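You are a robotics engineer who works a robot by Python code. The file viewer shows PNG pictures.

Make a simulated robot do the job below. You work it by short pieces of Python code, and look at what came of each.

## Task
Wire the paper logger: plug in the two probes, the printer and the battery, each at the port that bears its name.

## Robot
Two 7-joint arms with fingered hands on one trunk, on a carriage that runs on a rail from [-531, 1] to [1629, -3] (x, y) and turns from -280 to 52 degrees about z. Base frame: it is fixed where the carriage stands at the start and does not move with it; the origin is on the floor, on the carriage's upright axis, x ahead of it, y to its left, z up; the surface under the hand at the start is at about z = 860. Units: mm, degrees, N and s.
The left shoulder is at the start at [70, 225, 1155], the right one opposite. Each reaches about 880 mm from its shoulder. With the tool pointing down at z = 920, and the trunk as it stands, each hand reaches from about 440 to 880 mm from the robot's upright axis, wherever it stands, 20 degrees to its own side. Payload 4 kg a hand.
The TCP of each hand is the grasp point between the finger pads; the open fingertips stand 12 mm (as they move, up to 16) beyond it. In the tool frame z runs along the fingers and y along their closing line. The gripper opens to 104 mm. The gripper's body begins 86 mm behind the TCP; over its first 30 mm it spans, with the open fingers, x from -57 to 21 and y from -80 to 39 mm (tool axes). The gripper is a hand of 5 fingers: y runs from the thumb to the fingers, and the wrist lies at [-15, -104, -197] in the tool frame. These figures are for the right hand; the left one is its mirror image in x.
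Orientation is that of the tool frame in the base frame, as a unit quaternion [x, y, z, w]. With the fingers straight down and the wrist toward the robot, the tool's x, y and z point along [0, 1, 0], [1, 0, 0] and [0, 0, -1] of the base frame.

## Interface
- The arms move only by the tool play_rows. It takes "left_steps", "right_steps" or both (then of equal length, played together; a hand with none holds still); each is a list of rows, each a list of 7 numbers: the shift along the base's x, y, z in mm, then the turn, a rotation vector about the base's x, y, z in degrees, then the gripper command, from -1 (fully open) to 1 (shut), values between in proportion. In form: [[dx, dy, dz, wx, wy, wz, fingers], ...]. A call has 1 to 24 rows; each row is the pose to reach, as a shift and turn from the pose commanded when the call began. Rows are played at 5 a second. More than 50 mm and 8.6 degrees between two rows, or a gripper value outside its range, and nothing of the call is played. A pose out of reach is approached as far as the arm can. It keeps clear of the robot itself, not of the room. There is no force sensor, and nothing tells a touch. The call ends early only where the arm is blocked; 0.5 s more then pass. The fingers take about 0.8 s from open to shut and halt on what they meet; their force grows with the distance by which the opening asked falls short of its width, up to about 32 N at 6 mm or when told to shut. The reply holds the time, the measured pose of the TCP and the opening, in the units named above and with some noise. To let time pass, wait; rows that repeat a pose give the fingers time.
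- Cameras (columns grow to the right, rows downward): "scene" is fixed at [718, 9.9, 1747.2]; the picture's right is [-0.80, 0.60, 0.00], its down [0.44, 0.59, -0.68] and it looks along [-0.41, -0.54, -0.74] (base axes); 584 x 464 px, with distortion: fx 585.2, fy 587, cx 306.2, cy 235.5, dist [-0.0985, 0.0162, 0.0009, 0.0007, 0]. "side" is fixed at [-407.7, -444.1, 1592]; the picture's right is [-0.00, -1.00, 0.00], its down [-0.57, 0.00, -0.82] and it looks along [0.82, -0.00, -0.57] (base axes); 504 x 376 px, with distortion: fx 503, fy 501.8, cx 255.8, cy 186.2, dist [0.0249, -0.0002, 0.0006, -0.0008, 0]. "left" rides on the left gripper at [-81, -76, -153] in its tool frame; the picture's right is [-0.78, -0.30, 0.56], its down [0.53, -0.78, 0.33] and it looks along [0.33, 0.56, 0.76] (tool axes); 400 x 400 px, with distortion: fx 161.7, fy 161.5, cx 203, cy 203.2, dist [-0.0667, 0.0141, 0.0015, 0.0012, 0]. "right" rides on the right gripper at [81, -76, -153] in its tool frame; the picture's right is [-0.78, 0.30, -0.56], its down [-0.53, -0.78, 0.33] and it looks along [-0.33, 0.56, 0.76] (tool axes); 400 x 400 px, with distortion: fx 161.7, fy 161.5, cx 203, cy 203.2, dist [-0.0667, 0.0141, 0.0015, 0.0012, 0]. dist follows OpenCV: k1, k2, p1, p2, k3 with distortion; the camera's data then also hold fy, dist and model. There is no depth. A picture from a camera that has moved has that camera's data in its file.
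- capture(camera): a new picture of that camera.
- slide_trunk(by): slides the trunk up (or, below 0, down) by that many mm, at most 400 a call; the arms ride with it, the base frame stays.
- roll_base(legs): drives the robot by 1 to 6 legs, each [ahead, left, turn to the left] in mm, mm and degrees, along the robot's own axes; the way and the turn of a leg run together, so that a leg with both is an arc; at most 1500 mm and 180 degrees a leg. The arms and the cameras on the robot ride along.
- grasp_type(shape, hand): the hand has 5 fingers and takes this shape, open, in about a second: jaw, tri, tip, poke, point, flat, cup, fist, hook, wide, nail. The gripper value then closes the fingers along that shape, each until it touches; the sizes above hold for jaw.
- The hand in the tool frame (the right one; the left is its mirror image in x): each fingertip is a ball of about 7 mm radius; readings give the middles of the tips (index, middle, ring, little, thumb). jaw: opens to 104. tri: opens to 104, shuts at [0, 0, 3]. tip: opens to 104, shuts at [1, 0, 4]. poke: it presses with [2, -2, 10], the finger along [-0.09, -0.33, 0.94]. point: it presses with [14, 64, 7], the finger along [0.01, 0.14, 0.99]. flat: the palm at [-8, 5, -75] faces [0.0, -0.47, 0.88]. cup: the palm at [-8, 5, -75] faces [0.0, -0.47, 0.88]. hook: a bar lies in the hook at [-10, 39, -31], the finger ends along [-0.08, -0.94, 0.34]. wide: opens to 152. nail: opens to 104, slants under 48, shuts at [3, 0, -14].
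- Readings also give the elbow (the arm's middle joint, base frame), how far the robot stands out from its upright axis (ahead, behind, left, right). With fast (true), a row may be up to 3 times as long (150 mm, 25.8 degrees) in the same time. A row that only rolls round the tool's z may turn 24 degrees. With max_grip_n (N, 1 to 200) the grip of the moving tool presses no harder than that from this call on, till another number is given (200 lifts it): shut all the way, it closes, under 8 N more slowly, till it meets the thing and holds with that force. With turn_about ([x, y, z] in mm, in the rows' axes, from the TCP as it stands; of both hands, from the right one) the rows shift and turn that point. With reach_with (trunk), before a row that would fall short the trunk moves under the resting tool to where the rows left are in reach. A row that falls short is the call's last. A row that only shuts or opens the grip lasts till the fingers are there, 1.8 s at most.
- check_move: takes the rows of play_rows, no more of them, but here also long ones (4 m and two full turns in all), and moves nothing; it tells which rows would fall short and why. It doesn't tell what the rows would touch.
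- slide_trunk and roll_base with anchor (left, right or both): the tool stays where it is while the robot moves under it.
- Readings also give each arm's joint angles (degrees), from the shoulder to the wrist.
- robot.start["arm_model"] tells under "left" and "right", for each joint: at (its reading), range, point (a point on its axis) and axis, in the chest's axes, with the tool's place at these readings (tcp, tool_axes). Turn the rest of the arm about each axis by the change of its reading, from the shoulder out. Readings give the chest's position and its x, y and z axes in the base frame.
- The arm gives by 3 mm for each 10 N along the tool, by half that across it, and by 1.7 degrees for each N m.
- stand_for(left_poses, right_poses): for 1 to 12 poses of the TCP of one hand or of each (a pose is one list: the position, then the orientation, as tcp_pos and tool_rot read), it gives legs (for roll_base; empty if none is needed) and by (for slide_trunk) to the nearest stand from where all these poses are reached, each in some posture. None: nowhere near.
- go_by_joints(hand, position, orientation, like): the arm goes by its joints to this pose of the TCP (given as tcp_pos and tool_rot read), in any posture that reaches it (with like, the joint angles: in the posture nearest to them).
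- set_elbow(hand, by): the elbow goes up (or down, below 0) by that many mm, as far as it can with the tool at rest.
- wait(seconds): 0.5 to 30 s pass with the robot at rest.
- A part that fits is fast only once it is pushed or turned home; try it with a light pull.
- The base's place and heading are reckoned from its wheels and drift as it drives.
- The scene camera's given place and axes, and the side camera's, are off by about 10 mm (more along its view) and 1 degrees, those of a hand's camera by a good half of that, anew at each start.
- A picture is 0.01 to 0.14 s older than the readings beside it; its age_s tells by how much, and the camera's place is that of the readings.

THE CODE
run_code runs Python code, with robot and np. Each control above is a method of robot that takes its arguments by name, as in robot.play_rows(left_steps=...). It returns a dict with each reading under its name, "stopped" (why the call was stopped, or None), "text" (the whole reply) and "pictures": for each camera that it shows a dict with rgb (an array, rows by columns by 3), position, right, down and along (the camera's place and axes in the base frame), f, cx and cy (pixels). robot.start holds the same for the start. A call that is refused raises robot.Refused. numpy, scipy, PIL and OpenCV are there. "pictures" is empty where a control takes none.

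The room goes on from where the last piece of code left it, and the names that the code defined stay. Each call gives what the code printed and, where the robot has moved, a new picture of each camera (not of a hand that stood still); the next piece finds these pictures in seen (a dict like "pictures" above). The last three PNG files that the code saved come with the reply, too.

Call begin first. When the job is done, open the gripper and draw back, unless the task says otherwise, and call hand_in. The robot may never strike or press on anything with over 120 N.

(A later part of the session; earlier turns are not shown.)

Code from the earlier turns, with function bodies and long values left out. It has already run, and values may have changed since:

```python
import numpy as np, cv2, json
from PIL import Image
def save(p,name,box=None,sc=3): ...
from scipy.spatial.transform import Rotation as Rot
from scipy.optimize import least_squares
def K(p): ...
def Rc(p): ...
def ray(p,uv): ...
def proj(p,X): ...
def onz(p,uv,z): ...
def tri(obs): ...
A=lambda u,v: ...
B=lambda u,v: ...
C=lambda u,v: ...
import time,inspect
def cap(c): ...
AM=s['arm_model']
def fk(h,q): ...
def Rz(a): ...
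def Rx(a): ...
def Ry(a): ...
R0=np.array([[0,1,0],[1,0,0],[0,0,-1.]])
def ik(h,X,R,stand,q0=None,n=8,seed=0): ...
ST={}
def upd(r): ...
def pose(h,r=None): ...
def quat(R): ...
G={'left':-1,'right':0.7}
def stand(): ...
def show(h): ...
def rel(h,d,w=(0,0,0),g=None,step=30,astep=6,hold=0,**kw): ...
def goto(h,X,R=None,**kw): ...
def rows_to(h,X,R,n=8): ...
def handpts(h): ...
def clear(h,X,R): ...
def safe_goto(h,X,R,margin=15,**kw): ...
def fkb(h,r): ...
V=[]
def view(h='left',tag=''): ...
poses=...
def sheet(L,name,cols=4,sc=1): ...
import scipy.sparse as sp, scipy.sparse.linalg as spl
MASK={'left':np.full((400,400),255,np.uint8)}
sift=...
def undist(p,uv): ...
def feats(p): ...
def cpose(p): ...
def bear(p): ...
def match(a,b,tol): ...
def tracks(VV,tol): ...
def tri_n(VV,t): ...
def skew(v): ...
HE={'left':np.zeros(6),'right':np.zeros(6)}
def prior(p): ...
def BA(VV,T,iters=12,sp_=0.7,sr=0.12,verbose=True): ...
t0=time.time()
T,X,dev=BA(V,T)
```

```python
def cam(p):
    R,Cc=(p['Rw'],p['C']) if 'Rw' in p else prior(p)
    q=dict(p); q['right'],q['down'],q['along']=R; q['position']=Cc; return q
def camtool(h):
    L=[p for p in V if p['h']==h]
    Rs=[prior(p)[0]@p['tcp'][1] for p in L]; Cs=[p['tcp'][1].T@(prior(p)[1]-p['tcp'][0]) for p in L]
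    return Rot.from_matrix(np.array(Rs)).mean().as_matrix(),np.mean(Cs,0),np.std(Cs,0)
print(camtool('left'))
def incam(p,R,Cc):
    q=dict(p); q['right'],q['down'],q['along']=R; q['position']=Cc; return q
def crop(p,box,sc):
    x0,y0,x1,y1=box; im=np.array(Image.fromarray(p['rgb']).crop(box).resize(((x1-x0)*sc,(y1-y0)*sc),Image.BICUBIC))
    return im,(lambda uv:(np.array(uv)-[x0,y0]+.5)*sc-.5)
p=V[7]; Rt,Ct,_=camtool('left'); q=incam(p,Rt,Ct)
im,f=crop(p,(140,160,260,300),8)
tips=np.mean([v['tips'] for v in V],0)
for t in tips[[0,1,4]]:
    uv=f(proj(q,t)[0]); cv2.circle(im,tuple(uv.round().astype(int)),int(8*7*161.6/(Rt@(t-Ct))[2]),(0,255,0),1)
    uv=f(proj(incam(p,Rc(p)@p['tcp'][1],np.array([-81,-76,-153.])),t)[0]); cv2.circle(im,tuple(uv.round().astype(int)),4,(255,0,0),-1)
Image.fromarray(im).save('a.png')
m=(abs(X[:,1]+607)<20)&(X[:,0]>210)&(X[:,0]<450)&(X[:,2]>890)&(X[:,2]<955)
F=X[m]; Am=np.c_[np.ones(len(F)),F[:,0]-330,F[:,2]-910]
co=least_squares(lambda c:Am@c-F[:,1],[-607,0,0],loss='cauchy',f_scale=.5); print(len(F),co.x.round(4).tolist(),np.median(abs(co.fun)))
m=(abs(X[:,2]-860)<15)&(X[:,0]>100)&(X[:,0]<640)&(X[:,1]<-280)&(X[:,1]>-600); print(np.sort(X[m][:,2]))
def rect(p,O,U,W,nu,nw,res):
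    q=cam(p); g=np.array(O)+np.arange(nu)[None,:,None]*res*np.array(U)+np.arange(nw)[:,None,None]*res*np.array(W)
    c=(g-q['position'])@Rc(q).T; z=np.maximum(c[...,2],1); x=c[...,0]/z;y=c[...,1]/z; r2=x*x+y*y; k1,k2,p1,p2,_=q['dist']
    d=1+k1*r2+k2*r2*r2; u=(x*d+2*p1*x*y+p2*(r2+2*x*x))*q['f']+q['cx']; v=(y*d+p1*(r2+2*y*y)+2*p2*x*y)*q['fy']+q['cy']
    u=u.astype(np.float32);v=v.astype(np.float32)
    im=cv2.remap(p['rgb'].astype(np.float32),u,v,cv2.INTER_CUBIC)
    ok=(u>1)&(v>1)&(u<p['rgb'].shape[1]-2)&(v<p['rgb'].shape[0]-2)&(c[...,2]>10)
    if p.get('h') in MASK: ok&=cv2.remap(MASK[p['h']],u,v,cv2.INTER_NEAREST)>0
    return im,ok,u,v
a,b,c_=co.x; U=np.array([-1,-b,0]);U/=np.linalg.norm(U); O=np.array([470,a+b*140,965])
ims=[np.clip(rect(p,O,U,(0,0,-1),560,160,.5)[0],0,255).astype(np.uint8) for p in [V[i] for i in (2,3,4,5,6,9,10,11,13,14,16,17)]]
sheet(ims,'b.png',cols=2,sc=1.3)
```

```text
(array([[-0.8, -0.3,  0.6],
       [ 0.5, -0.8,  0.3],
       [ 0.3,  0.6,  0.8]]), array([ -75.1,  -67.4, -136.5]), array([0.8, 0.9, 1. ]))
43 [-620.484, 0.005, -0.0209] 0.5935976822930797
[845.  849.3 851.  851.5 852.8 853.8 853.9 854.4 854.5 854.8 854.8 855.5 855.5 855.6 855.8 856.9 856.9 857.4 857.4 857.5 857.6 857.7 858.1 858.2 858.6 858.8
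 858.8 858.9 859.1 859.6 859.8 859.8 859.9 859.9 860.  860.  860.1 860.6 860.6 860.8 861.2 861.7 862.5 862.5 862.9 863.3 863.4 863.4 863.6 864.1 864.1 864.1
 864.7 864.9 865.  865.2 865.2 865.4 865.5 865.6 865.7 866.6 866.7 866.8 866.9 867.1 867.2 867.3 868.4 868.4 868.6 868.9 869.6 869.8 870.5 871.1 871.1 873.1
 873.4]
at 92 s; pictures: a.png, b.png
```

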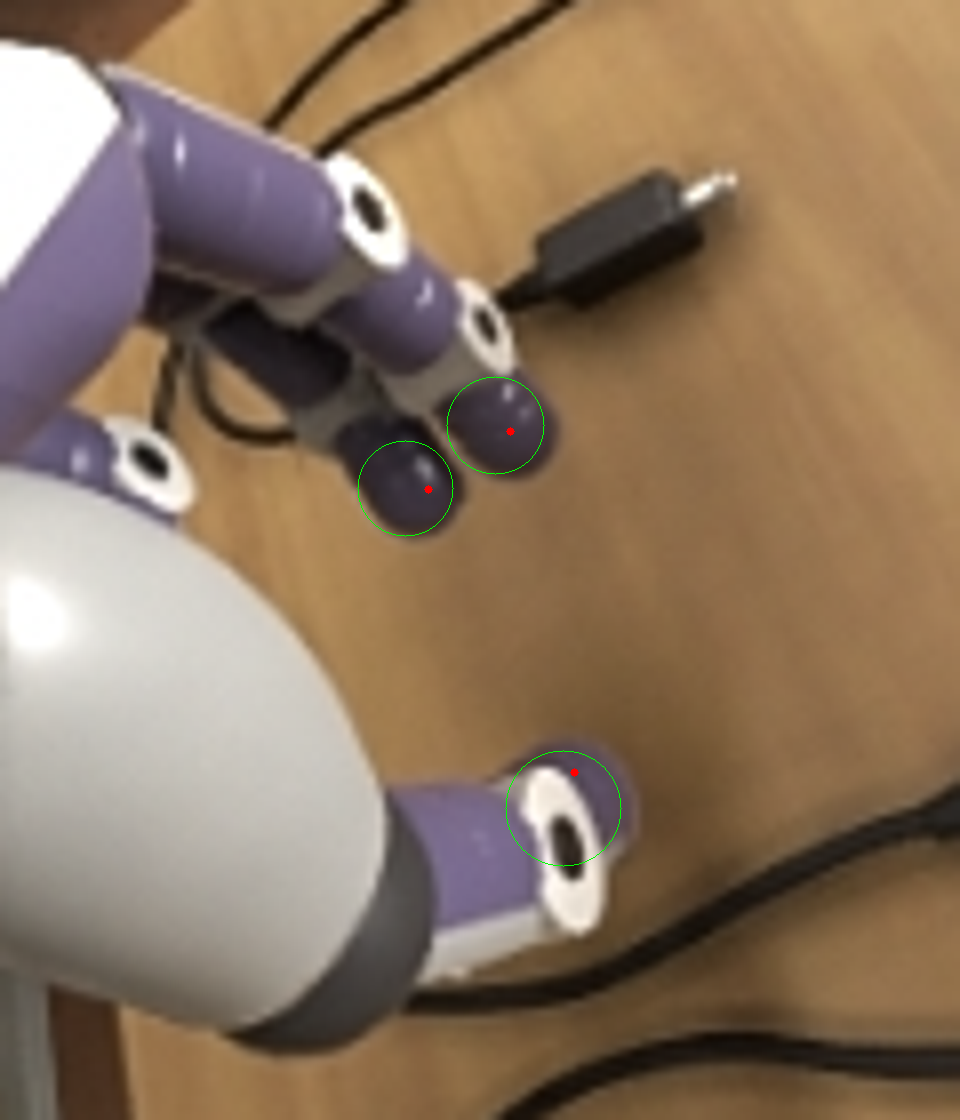

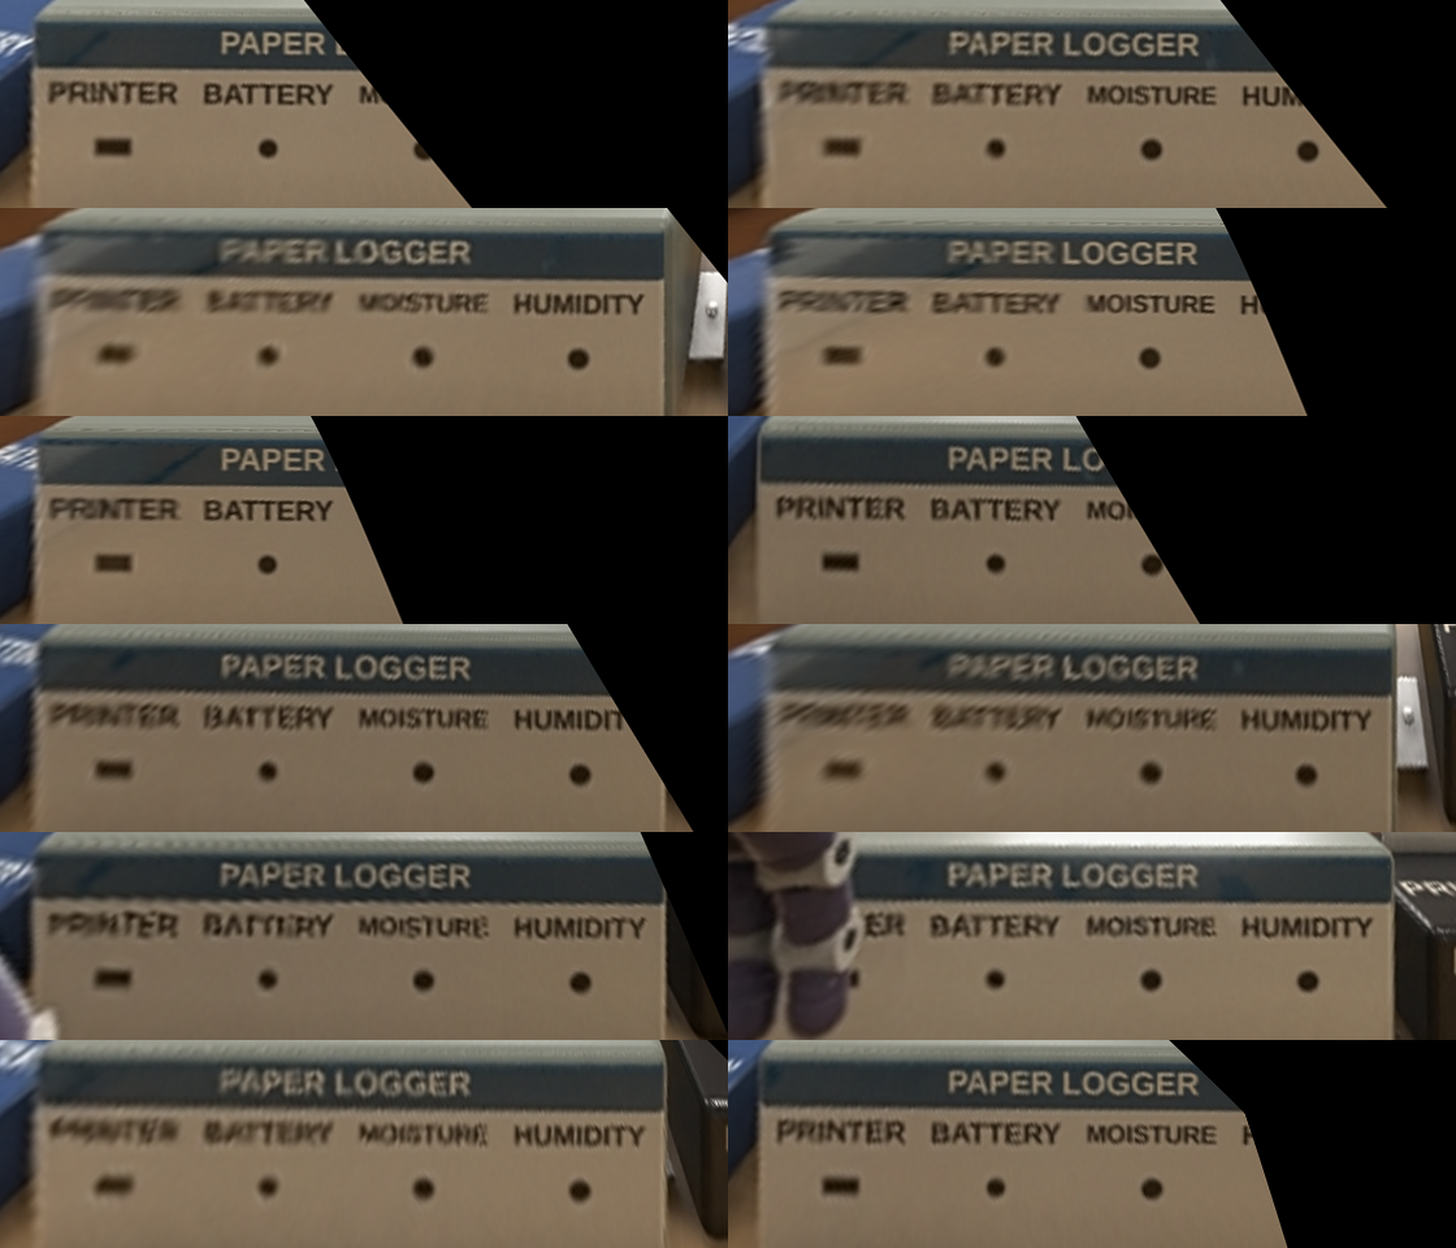

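```python
def virt(p,Xc,half=36,n=360,up=None):
    # virtual pinhole looking at Xc; returns image and function px->source px
    q=cam(p); d=np.array(Xc,float)-q['position']; d/=np.linalg.norm(d)
    U=np.array([0,-1,0.]) if up is None else np.array(up,float); U=U-d*(U@d); U/=np.linalg.norm(U); W=np.cross(d,U)
    res=2*half/n; O=np.array(Xc)-U*half-W*half*0.6
    im,ok,u,v=rect(p,O,U,W,n,int(n*0.6),res)
    return np.ascontiguousarray(np.clip(im,0,255).astype(np.uint8)),(O,U,W,res,q['position'])
def v2px(info,X):
    O,U,W,res,Cc=info; n=np.cross(U,W); X=np.atleast_2d(X); t=((O-Cc)@n)/((X-Cc)@n); Y=Cc+(X-Cc)*t[:,None]-O
    return np.c_[Y@U,Y@W]/res
def gam(im,g=0.6): return (255*(im/255.)**g).astype(np.uint8)
def best(Xc,n=4):
    L=[]
    for i,p in enumerate(V):
        q=cam(p); uv=proj(q,Xc)[0]; c=Rc(q)@(np.array(Xc)-q['position'])
        if c[2]>0 and 18<uv.min() and uv.max()<385 and MASK[p['h']][int(uv[1]),int(uv[0])]: L.append((c[2]*np.sqrt(c[2]/np.linalg.norm(c)),i))
    return [i for _,i in sorted(L)[:n]]
guess={'H':(350,-485,867),'M':(305,-508,867),'P':(236,-465,865),'B':(465,-440,867)}
ims=[]
for k,g in guess.items():
    b_=best(g); print(k,b_); ims+=[gam(virt(V[i],g)[0]) for i in b_]
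sheet(ims,'a.png',4,1)
```

```text
H [8, 14, 1, 7]
M [1, 7, 9, 17]
P [15, 13, 10, 6]
B [14, 15, 8, 7]
at 92 s; pictures: a.png
```

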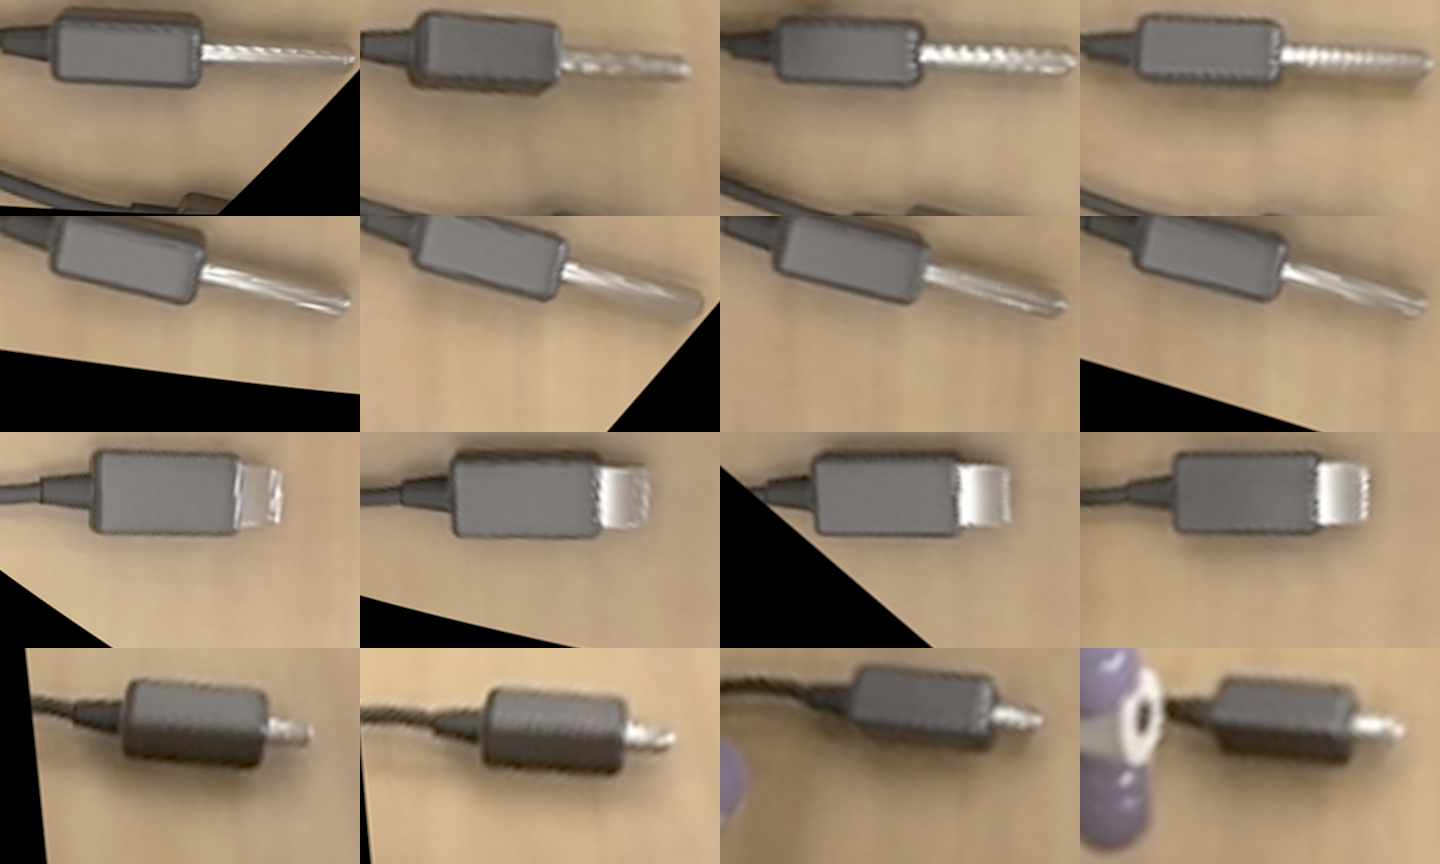

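```python
from scipy.spatial import ConvexHull
from scipy.ndimage import map_coordinates, gaussian_filter, gaussian_filter1d
# plug frame: origin = middle of the body's front face, x along the pin, z up
sph=np.array([v for v in np.ndindex(3,3,3) if v!=(1,1,1)],float)-1; sph/=np.linalg.norm(sph,axis=1,keepdims=True)
sg8=np.array(list(np.ndindex(2,2,2)))*2-1
BV=np.array([(sg,d) for sg in sg8 for d in sph if np.all(d*sg>=0)])
def boxv(dim,rr=1.3):
    dim=np.array(dim); return BV[:,0]*(dim/2-rr)+BV[:,1]*rr-[dim[0]/2,0,0]
def lum(p):
    if 'L' not in p: p['L']=p['rgb'].astype(float)@[.5,.4,.1]
    return p['L']
def sil(q,W,step=1.5,minlen=3):
    uv=proj(q,W); h=ConvexHull(uv).vertices; out=[]; cen=uv[h].mean(0)
    for a,b in zip(h,np.roll(h,-1)):
        e=uv[b]-uv[a]; l=np.linalg.norm(e)
        if l<minlen: continue
        n=np.array([e[1],-e[0]])/l; n*=np.sign(n@(uv[a]-cen)); m=int(max(1,l/step))
        for t in (np.arange(m)+.5)/m: out.append((a,b,t,*n))
    return np.array(out).reshape(-1,5)
def edge(img,uv,n,rng):
    t=np.arange(-rng-1,rng+1.01,.1); xy=uv[:,None]+t[None,:,None]*n[:,None]; tg=np.c_[-n[:,1],n[:,0]]
    pr=sum(map_coordinates(img,[xy[...,1]+k*tg[:,1:2],xy[...,0]+k*tg[:,0:1]],order=3,mode='nearest') for k in(-.7,0,.7))/3
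    g=gaussian_filter1d(pr,3,axis=1,order=1)*10; gi=g[:,10:-10]; j=gi.argmax(1)
    return t[10:-10][j],gi.max(1),(j>0)&(j<gi.shape[1]-1)
def fitbox(obs,c,R,dim,freedim=True,rngs=(3,2,1.5,1.2),flat=False,thr=12,prior_=None,bias=0.0,excl=None):
    # obs: list of (picture, camera, mask)
    c=np.array(c,float);dim=np.array(dim,float)
    for rng in rngs:
        S=[]
        for p,q,mk in obs:
            B_=boxv(dim); W=B_@R.T+c; s_=sil(q,W); a=s_[:,0].astype(int);b=s_[:,1].astype(int);t=s_[:,2:3];n=s_[:,3:]
            uv=proj(q,W[a]*(1-t)+W[b]*t); off,st,ok=edge(lum(p),uv,n,rng); ok&=st>thr
            iu=np.clip(uv.round().astype(int),0,np.array(p['rgb'].shape[1::-1])-1); ok&=(uv.min(1)>3)&(uv[:,0]<p['rgb'].shape[1]-4)&(uv[:,1]<p['rgb'].shape[0]-4)
            if mk is not None: ok&=mk[iu[:,1],iu[:,0]]>0
            loc=B_[a]*(1-t)+B_[b]*t; endface=abs(B_[a][:,0]-B_[b][:,0])<3
            ok&=~(endface&(np.where(abs(B_[a][:,1]-B_[b][:,1])>3,abs(loc[:,1]),abs(loc[:,2]))<3.2))
            if ok.sum(): S.append((q,a[ok],b[ok],t[ok],n[ok],(uv+off[:,None]*n)[ok]))
        def f(x):
            Rn=R@Rot.from_rotvec(x[3:6]/20).as_matrix(); W=boxv(dim+x[6:9]*freedim)@Rn.T+c+x[:3]
            r=[((proj(q,W[a]*(1-t)+W[b]*t)-m)*n).sum(1)+bias for q,a,b,t,n,m in S]
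            ex=[x*0.01]
            if flat: ex.append(Rn[2,:2]*300)
            if prior_: ex.append(prior_(c+x[:3],Rn))
            return np.concatenate(r+ex)
        o=least_squares(f,np.zeros(9),loss='soft_l1',f_scale=.25); x=o.x
        c=c+x[:3];R=R@Rot.from_rotvec(x[3:6]/20).as_matrix();dim=dim+x[6:9]*freedim
    return c,R,dim,(round(float(np.median(abs(o.fun))),3),sum(len(k[1]) for k in S)),S
def ypr(R):
    a=R[:,0]; return np.array([np.degrees(np.arctan2(a[0],-a[1])),np.degrees(np.arcsin(a[2])),np.degrees(np.arcsin(R[2,1]))]).round(2).tolist()
def drawplug(im,info,c,R,dim,pin,col=(0,255,0)):
    uv=v2px(info,boxv(dim)@R.T+c); h=ConvexHull(uv).vertices
    cv2.polylines(im,[(uv[h]*16).round().astype(np.int32)],True,col,1,cv2.LINE_AA,4)
    if pin is not None:
        uv=v2px(info,pin@R.T+c); h=ConvexHull(uv).vertices
        cv2.polylines(im,[(uv[h]*16).round().astype(np.int32)],True,(255,0,0),1,cv2.LINE_AA,4)
    return im
def cyl(L,d): 
    a=np.linspace(0,2*np.pi,16,endpoint=False); return np.array([[x,d/2*np.cos(t),d/2*np.sin(t)] for x in(0,L) for t in a])
PIN={'H':cyl(31,6.35),'M':cyl(31,6.35),'B':cyl(10,5.5),'P':np.array([[x,y,z] for x in(0,11) for y in(-6,6) for z in(-2.25,2.25)])}
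init={'H':((360,-489,866.5),-3,(30,13,13)),'M':((316,-513,866.5),-14,(30,13,13)),'P':((245,-477,864),-1,(30,16,8)),'B':((473,-454,866),-7,(28,12,12))}
PL={};ims=[]
for k,(c,yaw,dim) in init.items():
    b_=best(np.array(c)+[0,15,0],10); obs=[(V[i],cam(V[i]),MASK['left']) for i in b_]
    c,R,dim,e,_=fitbox(obs,c,Rz(yaw-90),dim,rngs=(5,4,3,2,1.5,1.2),flat=True); PL[k]=(c,R,dim); print(k,c,ypr(R),dim,e,'table',c[2]-dim[2]/2)
    for i in b_[:4]:
        im,info=virt(V[i],c); ims.append(drawplug(gam(im),info,c,R,dim,PIN[k]))
sheet(ims,'a.png',4,1)
```

```text
H [ 360.8 -489.4  864.8] [-3.28, 0.0, -0.0] [29.3 13.6 11.9] (0.203, 371) table 858.8904276665618
M [ 316.2 -510.6  865.2] [-14.38, 0.01, -0.02] [27.7 13.5 12. ] (0.114, 366) table 859.1485969326395
P [ 245.3 -476.9  864. ] [-0.62, 0.01, 0.0] [29.5 17.   7.6] (0.109, 460) table 860.1727584005293
B [ 474.3 -458.   864.6] [-6.91, -0.0, 0.0] [29.1 13.6 12.1] (0.099, 184) table 858.5599248209052
at 92 s; pictures: a.png
```

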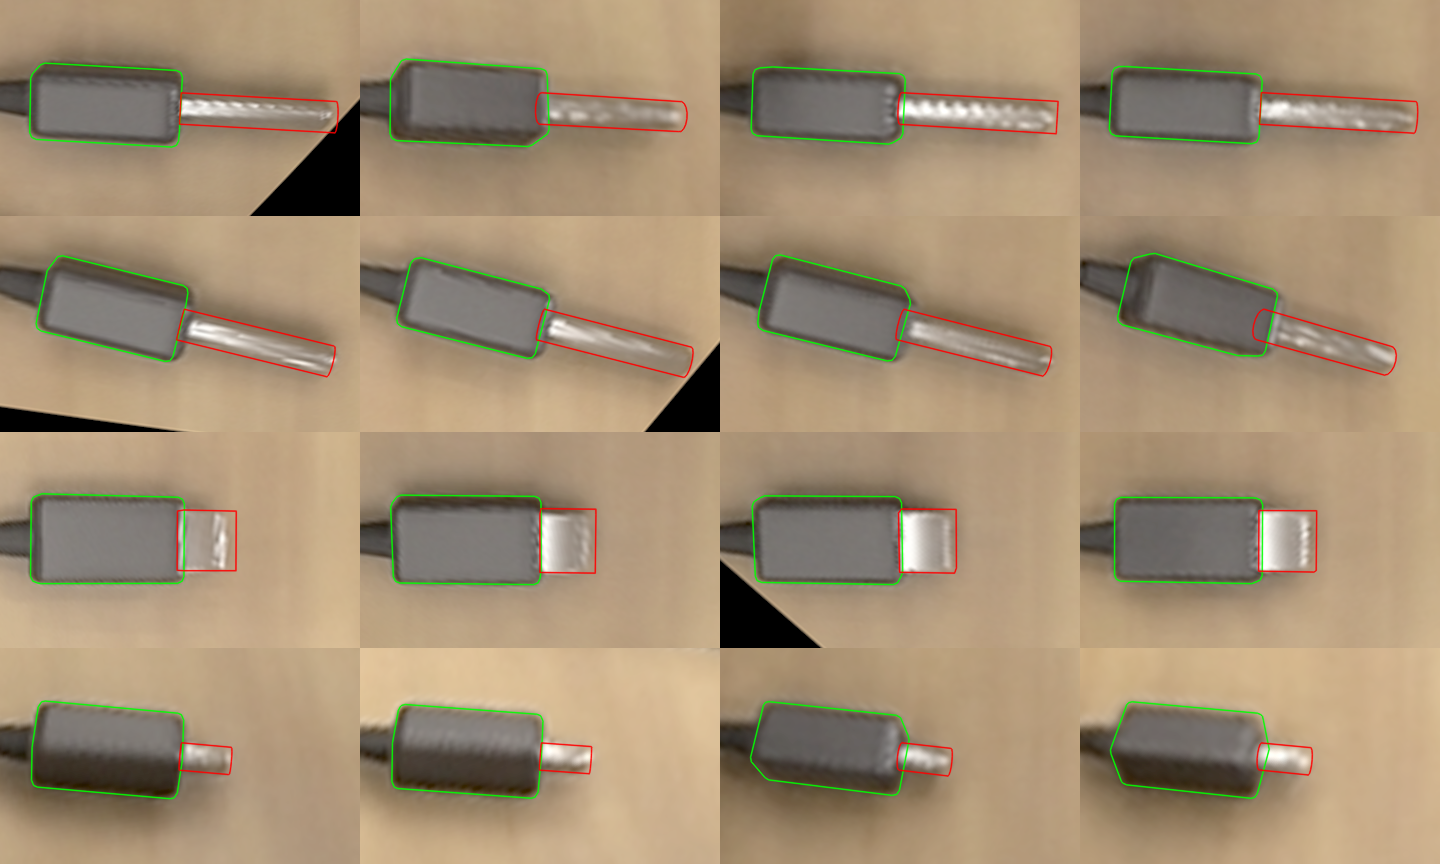

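```python
BOX={'table':((20,-790,700),(660,-265,860)),'logger':((205,-728,860),(462,-619,962)),'bat':((495,-745,860),(595,-620,925)),
'hum':((520,-600,860),(605,-520,1000)),'prn':((75,-735,860),(190,-625,945)),'moi':((45,-565,860),(130,-470,915)),'cab':((690,-1000,0),(1700,-500,1000))}
FY=-620.5
PORT={'P':np.array([426.5,FY+.5,908.]),'B':np.array([367,FY,908.]),'M':np.array([307,FY,908.]),'H':np.array([247,FY-.4,908.])}
SX=(-79,-89,1397)
def armpts(h,q):
    _,_,pt=fk(h,q); pt=pt@Rz(SX[1]).T+[SX[0],0,SX[2]]
    return np.array([[*(pt[a]*(1-t)+pt[b]*t),r] for a,b,r in((1,3,68),(3,5,58)) for t in np.linspace(0,1,6)])
def hw(h,X,R):
    p=handpts(h); return np.c_[p[:,:3]@R.T+X,p[:,3]]
def boxd(W):
    lo=np.array([b[0] for b in BOX.values()]);hi=np.array([b[1] for b in BOX.values()])
    e=np.maximum(lo[None]-W[:,None,:3],W[:,None,:3]-hi[None]); return (np.linalg.norm(np.maximum(e,0),axis=2)+np.minimum(e.max(2),0)-W[:,3:4]).min(1)
def sd(A_,B_): return (np.linalg.norm(A_[:,None,:3]-B_[None,:,:3],axis=2)-A_[:,3:4]-B_[None,:,3]).min(1)
RcR=np.array([[-0.78,0.30,-0.56],[-0.53,-0.78,0.33],[-0.33,0.56,0.76]]);CcR=np.array([81,-76,-153.])
def leftbody(Xs,R):
    out=[]
    for X in Xs:
        o=ik('left',X,R,SX,q0=np.array([25,15,-5,70,-25,-90,90.])); out+=[hw('left',X,R),armpts('left',o[0][1])]
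    return np.vstack(out)
from scipy.optimize import minimize
def rightview(tgt,LB,want,q0s,dist=150,wdir=60):
    rg=np.array(AM['right']['range']); Rs=Rz(SX[1]); c=np.array([SX[0],0,SX[2]]); want=np.array(want,float);want/=np.linalg.norm(want); res=[]
    def f(q,ret=False):
        p,R,_=fk('right',q); X=Rs@p+c; R=Rs@R; Cc=X+R@CcR; d=tgt-Cc; L=np.linalg.norm(d); cc=RcR@R.T@d
        u=cc[:2]/max(cc[2],1); W=np.vstack([hw('right',X,R),armpts('right',q)])
        ray_=np.array([[*(Cc+d*t),4] for t in np.linspace(.1,.8,6)])
        pen=np.r_[np.maximum(0,28-boxd(W)),np.maximum(0,35-sd(W,LB)),np.maximum(0,3-sd(ray_,LB)),np.maximum(0,3-boxd(ray_))]
        if ret: return X,R,Cc,L,u,pen.max(),d/L
        return np.r_[pen*3,(L-dist)*.15,(d/L-want)*wdir,max(0,u[0]+.2)*200,max(0,-.85-u[0])*200,max(0,abs(u[1])-.85)*200,max(0,60-cc[2])]
    for q0 in q0s:
        o=least_squares(f,q0,bounds=(rg[:,0]+12,rg[:,1]-12),max_nfev=40); res.append((o.cost,o.x,*f(o.x,True)))
    res.sort(key=lambda r:r[0]); return res
q0s=[np.array(q,float) for q in ([44,30,-50,90,15,-50,68],[30,10,-20,70,30,-40,30],[50,40,-80,80,-30,-40,60],[30,10,-10,70,-60,40,-40])]
RV={}
for k in 'HMPB':
    LB=leftbody([PORT[k]+[0,y,0] for y in(18,70)],Rx(-8)@R0)
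    res=rightview(PORT[k]+[0,8,0],LB,(1,-.35,-.3),q0s); RV[k]=res[0]
    for r_ in res[:2]: print(k,round(r_[0]),r_[1],'X',r_[2],'cam',r_[4],'L',round(r_[5]),r_[6],'pen',round(r_[7],1),'dir',r_[8]*10,'z',r_[3][:,2]*10,'x',r_[3][:,0]*10)
```

```text
H 193 [ 51.4   5.6 -89.2  58.7 -53.2 -28.   77.8] X [  43.  -682.5  984. ] cam [  17.2 -495.2  985.3] L 270 [-0.7 -0.9] pen 0.4 dir [ 8.5 -4.4 -2.9] z [ 0.7 -8.  -5.9] x [ 5.8  5.2 -6.3]
H 396 [ 27.2   5.7 -42.9  66.4  25.8 -40.6  19.7] X [ -28.9 -583.6  872.5] cam [ -28.3 -491.  1037.3] L 328 [-0.9 -0.9] pen 0.2 dir [ 8.4 -3.7 -3.9] z [ 2.9  0.5 -9.5] x [8.9 3.5 2.9]
M 588 [ 21.9   0.2 -34.6  72.5 -53.6  42.8 -26.3] X [  79.8 -578.5 1125.9] cam [ -46.5 -523.   996.5] L 375 [-0.9 -0.8] pen 0.5 dir [ 9.4 -2.4 -2.4] z [ 5.5 -7.7  3.2] x [ 2.3 -2.2 -9.5]
M 642 [ 23.9   4.6 -40.9  71.4  25.7 -39.7  24.1] X [   0.6 -569.2  895.3] cam [ -16.2 -478.6 1060.4] L 382 [-0.9 -0.6] pen 0.4 dir [ 8.5 -3.5 -4. ] z [ 4.2  0.4 -9.1] x [8.6 3.  4.1]
P 457 [ 52.8  -9.3 -90.9  51.3 -54.9 -33.7  73.4] X [ 165.3 -653.1 1039.1] cam [ 129.5 -469.1 1014.7] L 346 [-0.9 -0.9] pen 0.0 dir [ 8.6 -4.1 -3.1] z [ 1.2 -8.7 -4.8] x [ 5.5  4.6 -7. ]
P 728 [ 26.   -7.6 -45.6  64.8 -47.2  35.9 -39.7] X [ 182.5 -545.2 1128.3] cam [  49.7 -504.1 1000. ] L 403 [-0.9 -0.7] pen 0.3 dir [ 9.4 -2.7 -2.3] z [ 5.8 -7.3  3.6] x [ 2.  -3.  -9.3]
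B 270 [ 52.9  -8.9 -90.9  44.9 -67.1 -29.6  86.6] X [ 146.1 -676.5 1024.2] cam [ 105.8 -493.8  997.4] L 301 [-0.8 -0.9] pen 0.0 dir [ 8.7 -4.  -3. ] z [ 1.4 -8.7 -4.6] x [ 5.4  4.6 -7. ]
B 580 [ 22.6  -6.1 -38.9  65.9 -44.5  34.5 -31.5] X [ 131.6 -581.  1107.9] cam [  17.5 -499.   981.4] L 375 [-0.8 -0.7] pen 0.0 dir [ 9.3 -3.  -2. ] z [ 4.8 -8.5  2.3] x [ 2.8 -1.  -9.6]
at 92 s; pictures: none, as the robot has not moved
```

```python
rs=np.random.RandomState(1); rg=np.array(AM['right']['range'])
q0s=[np.array([rs.uniform(10,70),rs.uniform(0,40),rs.uniform(-100,20),rs.uniform(50,100),rs.uniform(-140,140),rs.uniform(-90,90),rs.uniform(-150,150)]) for _ in range(30)]
t0=time.time()
for k in 'HB':
    LB=leftbody([PORT[k]+[0,y,0] for y in(18,70)],Rx(-8)@R0)
    res=rightview(PORT[k]+[0,8,0],LB,(1,-.35,-.3),q0s,wdir=30)
    last=-9
    for r_ in res[:14]:
        if r_[0]-last>3: print(k,round(r_[0]),r_[1],'X',r_[2],'cam',r_[4],'L',round(r_[5]),r_[6],'pen',round(r_[7],1),'dir',r_[8]*10,'z',r_[3][:,2]*10,'x',r_[3][:,0]*10)
        last=r_[0]
print(time.time()-t0)
```

```text
H 134 [ 49.3   2.8 -89.7  52.2 110.1  31.6 -80.6] X [  49.  -684.8  976.1] cam [  28.7 -497.   969.8] L 255 [-0.8 -0.8] pen 0.0 dir [ 8.6 -4.5 -2.4] z [ 1.3 -8.2 -5.6] x [ 6.8  4.9 -5.5]
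H 143 [ 37.3   2.5 -82.8  62.  -48.   23.4 -87.1] X [ 191.7 -432.9  970.2] cam [  17.9 -507.3  973.4] L 261 [-0.9 -0.4] pen 0.3 dir [ 8.8 -4.1 -2.5] z [ 9.4 -1.2  3.2] x [-0.5 -9.8 -2.1]
H 186 [ 42.9   1.6 -65.3  55.8 -23.5 -12.1  17.9] X [  50.5 -691.7  981.5] cam [   4.8 -508.5  991.1] L 277 [-0.5 -0.8] pen 0.6 dir [ 8.8 -3.8 -3. ] z [ 0.5 -7.9 -6.1] x [ 4.   5.8 -7.1]
H 248 [ 36.3  -1.5 -44.7  57.3  24.9 -19.9 -35. ] X [  26.1 -690.1  968.2] cam [  -8.9 -511.2 1018.6] L 297 [-0.6 -0.8] pen 0.2 dir [ 8.6 -3.4 -3.7] z [ 0.7 -6.2 -7.8] x [ 5.1  7.  -5.1]
H 279 [ 33.6  -1.2 -66.5  46.   57.8  40.1   5.3] X [  76.8 -634.3  998.7] cam [  28.1 -453.6 1025.5] L 295 [-0.9  0.5] pen 0.0 dir [ 7.4 -5.4 -4. ] z [ 7.2 -6.  -3.4] x [6.8 5.6 4.6]
H 340 [ 19.6   6.6 -56.   76.5 -97.1 -30.3  71.6] X [   3.8 -605.2 1014.3] cam [   5.9 -424.6  958.4] L 310 [-0.9 -0.9] pen 0.2 dir [ 7.8 -6.1 -1.6] z [-0.3 -9.5 -3.2] x [ 6.7  2.2 -7.1]
H 360 [ 16.9  -3.8 -32.4  68.4 141.7 -11.2 143.9] X [  19.9 -645.6 1019.3] cam [ -52.3 -491.7  936.5] L 324 [-0.2 -0.9] pen 0.4 dir [ 9.2 -3.7 -0.9] z [  0.7 -10.   -0.6] x [ 1.6  0.7 -9.8]
H 439 [ 21.   11.8 -53.9  78.6  47.9  20.6 -92.4] X [   0.2 -606.4 1046.9] cam [ -53.  -452.4  951. ] L 343 [-0.6 -0.9] pen 0.0 dir [ 8.7 -4.7 -1.3] z [ 1.1 -9.9 -0.6] x [ 4.1  1.  -9.1]
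H 512 [  50.6    7.8  -98.1   48.3 -137.8  -30.4 -106.4] X [  81.3 -572.2  961.1] cam [ -51.1 -482.4 1062. ] L 360 [-0.2  0.1] pen 0.5 dir [ 8.3 -3.6 -4.3] z [ 9.   1.  -4.3] x [3.3 4.9 8.1]
H 546 [ 33.4  11.  -52.7  73.9  41.6 -56.1  90.1] X [   7.5 -549.7  925.7] cam [ -50.6 -577.9 1103.5] L 358 [-0.9  0.1] pen 0.3 dir [ 8.3 -1.  -5.5] z [ 8.   2.  -5.7] x [ 5.4 -6.6  5.3]
H 562 [ 38.3   0.4 -45.4  49.9 -69.3  87.   15.7] X [  77.3 -463.6 1011.2] cam [-103.1 -503.4  971.1] L 372 [-0.6  0.8] pen 0.4 dir [ 9.4 -2.9 -1.7] z [ 9.4 -0.5 -3.5] x [-3.2  3.1 -9. ]
H 584 [ 32.2   0.4 -44.5  41.2 -15.3  52.3  63.5] X [  58.3 -591.9 1023.3] cam [ -73.8 -456.8 1028.2] L 376 [-0.4  0.5] pen 0.0 dir [ 8.5 -4.1 -3.2] z [ 9.5 -2.  -2.5] x [2.9 8.7 4. ]
H 642 [ 41.5  17.  -70.4  65.7 112.7 -16.8 -41.8] X [  23.8 -570.2  945.5] cam [ -69.5 -464.9 1071.8] L 386 [-0.3 -0.2] pen 0.3 dir [ 8.2 -3.8 -4.2] z [ 6.2  0.4 -7.9] x [5.4 7.  4.6]
B 240 [ 46.5 -11.  -94.6  50.7 -56.7  21.1 -78.2] X [ 271.7 -415.7  968.9] cam [ 113.1 -508.1 1014.3] L 294 [-0.9 -0.5] pen 0.2 dir [ 8.6 -3.5 -3.6] z [9.8 0.5 1.7] x [  0.6 -10.   -0.4]
B 280 [ 49.1  -7.1 -89.2  48.9 106.5  34.2 -91. ] X [ 142.6 -656.2 1021.2] cam [ 106.2 -474.2  985. ] L 305 [-0.9 -0.8] pen 0.0 dir [ 8.5 -4.5 -2.5] z [ 1.6 -8.9 -4.2] x [ 5.9  4.3 -6.8]
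B 369 [ 47.6  -6.1 -73.9  55.2 -15.1 -29.4  29.6] X [ 115.7 -658.5  991.1] cam [  97.1 -475.1 1033.3] L 328 [-0.6 -0.9] pen 0.0 dir [ 8.2 -4.2 -3.8] z [-0.1 -6.6 -7.5] x [ 5.4  6.3 -5.6]
B 413 [ 44.8  -8.6 -68.2  54.8  76.6 -59.6  82.4] X [ 198.5 -423.2  980. ] cam [ 131.3 -537.3 1114.8] L 322 [-0.6 -0.8] pen 0.0 dir [ 7.3 -2.3 -6.4] z [ 7.5  6.2 -2.4] x [ 6.6 -6.5  3.8]
B 446 [ 47.9  -2.6 -79.4  48.5  48.7  23.  -25.4] X [ 154.1 -640.6 1036.6] cam [  66.2 -474.5 1016. ] L 348 [-0.9 -0.2] pen 0.0 dir [ 8.6 -4.  -3.1] z [ 5.4 -7.  -4.8] x [ 5.4  7.2 -4.4]
B 502 [ 35.   -6.2 -48.7  45.2 -27.   56.2 -54.9] X [ 140.5 -578.7 1107.8] cam [  18.9 -558.1  964.4] L 357 [-0.9 -0.9] pen 0.3 dir [ 9.8 -1.5 -1.6] z [ 6.  -6.5  4.7] x [ 3.2 -3.4 -8.8]
B 521 [ 30.6   1.1 -62.1  70.7  47.2  19.6 -95. ] X [ 122.7 -598.7 1098.7] cam [  43.9 -465.7  989.8] L 364 [-0.9 -0.9] pen 0.0 dir [ 8.9 -4.  -2.2] z [ 2.6 -9.7  0.4] x [ 3.5  0.5 -9.3]
B 528 [ 44.1   5.3 -85.1  66.5 -52.3  35.7 -89. ] X [ 178.7 -407.  1008.3] cam [  32.8 -525.6 1028.3] L 366 [-0.9 -0.6] pen 0.1 dir [ 9.1 -2.4 -3.3] z [9.3 2.  3.1] x [ 2.3 -9.7 -0.6]
B 550 [  45.    -0.5 -101.4   68.4   85.3    6.7  147.9] X [ 223.5 -419.   985.9] cam [  40.6 -464.4 1001.9] L 370 [-0.5 -0.3] pen 0.0 dir [ 8.8 -4.  -2.5] z [ 9.2 -2.1  3.4] x [-2.  -9.8 -0.5]
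B 590 [ 46.8   2.4 -92.2  71.1 -26.4 -47.4 124.9] X [ 116.4 -568.9  962.3] cam [ 103.6 -428.6 1088.4] L 368 [-0.9 -0. ] pen 0.0 dir [ 7.1 -5.  -4.9] z [ 5.4 -3.6 -7.6] x [8.4 2.1 5. ]
B 628 [ 41.9   2.3 -62.5  67.1 -35.5   5.8  13.2] X [ 136.7 -634.9 1093.9] cam [  25.9 -491.5 1039.9] L 385 [-0.8 -0.5] pen 0.8 dir [ 8.9 -3.1 -3.4] z [ 4.3 -8.5 -3. ] x [ 2.6  4.4 -8.6]
B 723 [ 43.6   3.2 -62.5  77.  -67.2   8.2  14.9] X [ 160.6 -604.  1180.1] cam [  21.7 -516.9 1086. ] L 400 [-0.9 -0.9] pen 0.5 dir [ 8.6 -2.4 -4.4] z [ 5.1 -8.6  0.8] x [  0.5  -0.7 -10. ]
B 754 [ 38.5   0.6 -57.2  58.7 -16.6  30.5  30.9] X [ 148.7 -590.7 1093.9] cam [  23.8 -453.1 1059. ] L 407 [-0.9  0.3] pen 0.0 dir [ 8.4 -3.9 -3.7] z [ 7.9 -4.9 -3.7] x [ 3.9  8.6 -3.2]
27.342389583587646
at 92 s; pictures: none, as the robot has not moved
```

```python
def frame(z,x):
    z=np.array(z,float);z/=np.linalg.norm(z);x=np.array(x,float);x-=z*(x@z);x/=np.linalg.norm(x);return np.c_[x,np.cross(z,x),z]
RW=frame((.1,-.79,-.6),(.5,.55,-.67))
safe_goto('left',(580,-420,1080),Rz(-20)@Rx(-10)@R0); show('left')
G['right']=0.7
def apath(h,X,R,n=8):
    X0,Rn=pose(h); w=Rot.from_matrix(R@Rn.T).as_rotvec(); q=np.array(ST[h+'_joint angles']); m=1e9
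    oh='left' if h=='right' else 'right'; OB=np.vstack([hw(oh,*pose(oh)),armpts(oh,ST[oh+'_joint angles'])]); mb=1e9
    for t in np.linspace(0,1,n+1)[1:]:
        Xi=X0+(np.array(X)-X0)*t;Ri=Rot.from_rotvec(w*t).as_matrix()@Rn; o=ik(h,Xi,Ri,SX,q0=q)
        if not o: return None
        q=o[0][1]; W=np.vstack([hw(h,Xi,Ri),armpts(h,q)]); m=min(m,sd(W,OB).min()); mb=min(mb,boxd(W[-12:]).min())
    return round(m),round(mb)
n0=len(V)
poses=[((-60,-660,1080),RW),((40,-680,1010),RW),((110,-660,1030),RW),((170,-640,1050),Rz(15)@RW),((140,-640,1060),Rz(30)@RW),((100,-580,1000),Rz(30)@RW),((200,-560,990),Rz(40)@RW),
((230,-560,990),Rz(30)@Ry(-20)@RW),((200,-500,980),Rz(60)@Ry(-20)@RW),((260,-500,970),Rz(-10)@R0),((240,-540,980),Rz(-45)@R0),((160,-600,1020),Rz(-70)@R0),((80,-620,1020),Rz(15)@RW),((30,-680,1000),RW)]
for X_,R in poses:
    a=apath('right',X_,R); 
    if a is None or min(a)<20: print('skip',X_,a); continue
    r=safe_goto('right',X_,R,margin=20)
    if r is None: print('skip',X_); continue
    view('right'); 
    if r['stopped']: break
show('right'); print(n0,len(V))
sheet(V[n0:],'a.png')
```

```text
left [ 581.8 -420.1 1078.8] rv [ -9.7   1.9 -19.7] open 34.2 q [-6.0, 45.8, 31.1, 97.4, 21.9, -81.3, 53.2] elb [394.4, -53.7, 1166.6] stop None
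reach: right hand would fall short: row 8 (row 8: the arm would meet the robot's body; short by 9.0 mm and 4.0 degrees; the last pose is in reach with the trunk moved by -100.0 mm; with reach_with the robot looks for a place from which the rows are in reach)
right fingertips at the last pose, as now bent (
skip (200, -500, 980)
skip (260, -500, 970) None
skip (240, -540, 980) None
reach: right hand would fall short: row 4, 5, 6, 7, 8 (row 4: joint 5 at its end (1 is at the shoulder); short by 4.0 mm and 4.0 degrees; another posture of the arm reaches the last pose; with reach_with the robot looks for a place from which the rows are in reach)
right fingertips at the last pose, as now
skip (160, -600, 1020)
right [  30.2 -679.6 1001.6] rv [-50.1 -18.9 -25.1] open 14.1 q [31.9, 1.3, -47.0, 65.2, 0.1, -10.6, -18.5] elb [-293.4, -264.9, 1112.1] stop None
23 33
at 116 s; pictures: scene, right, left, side, a.png
```

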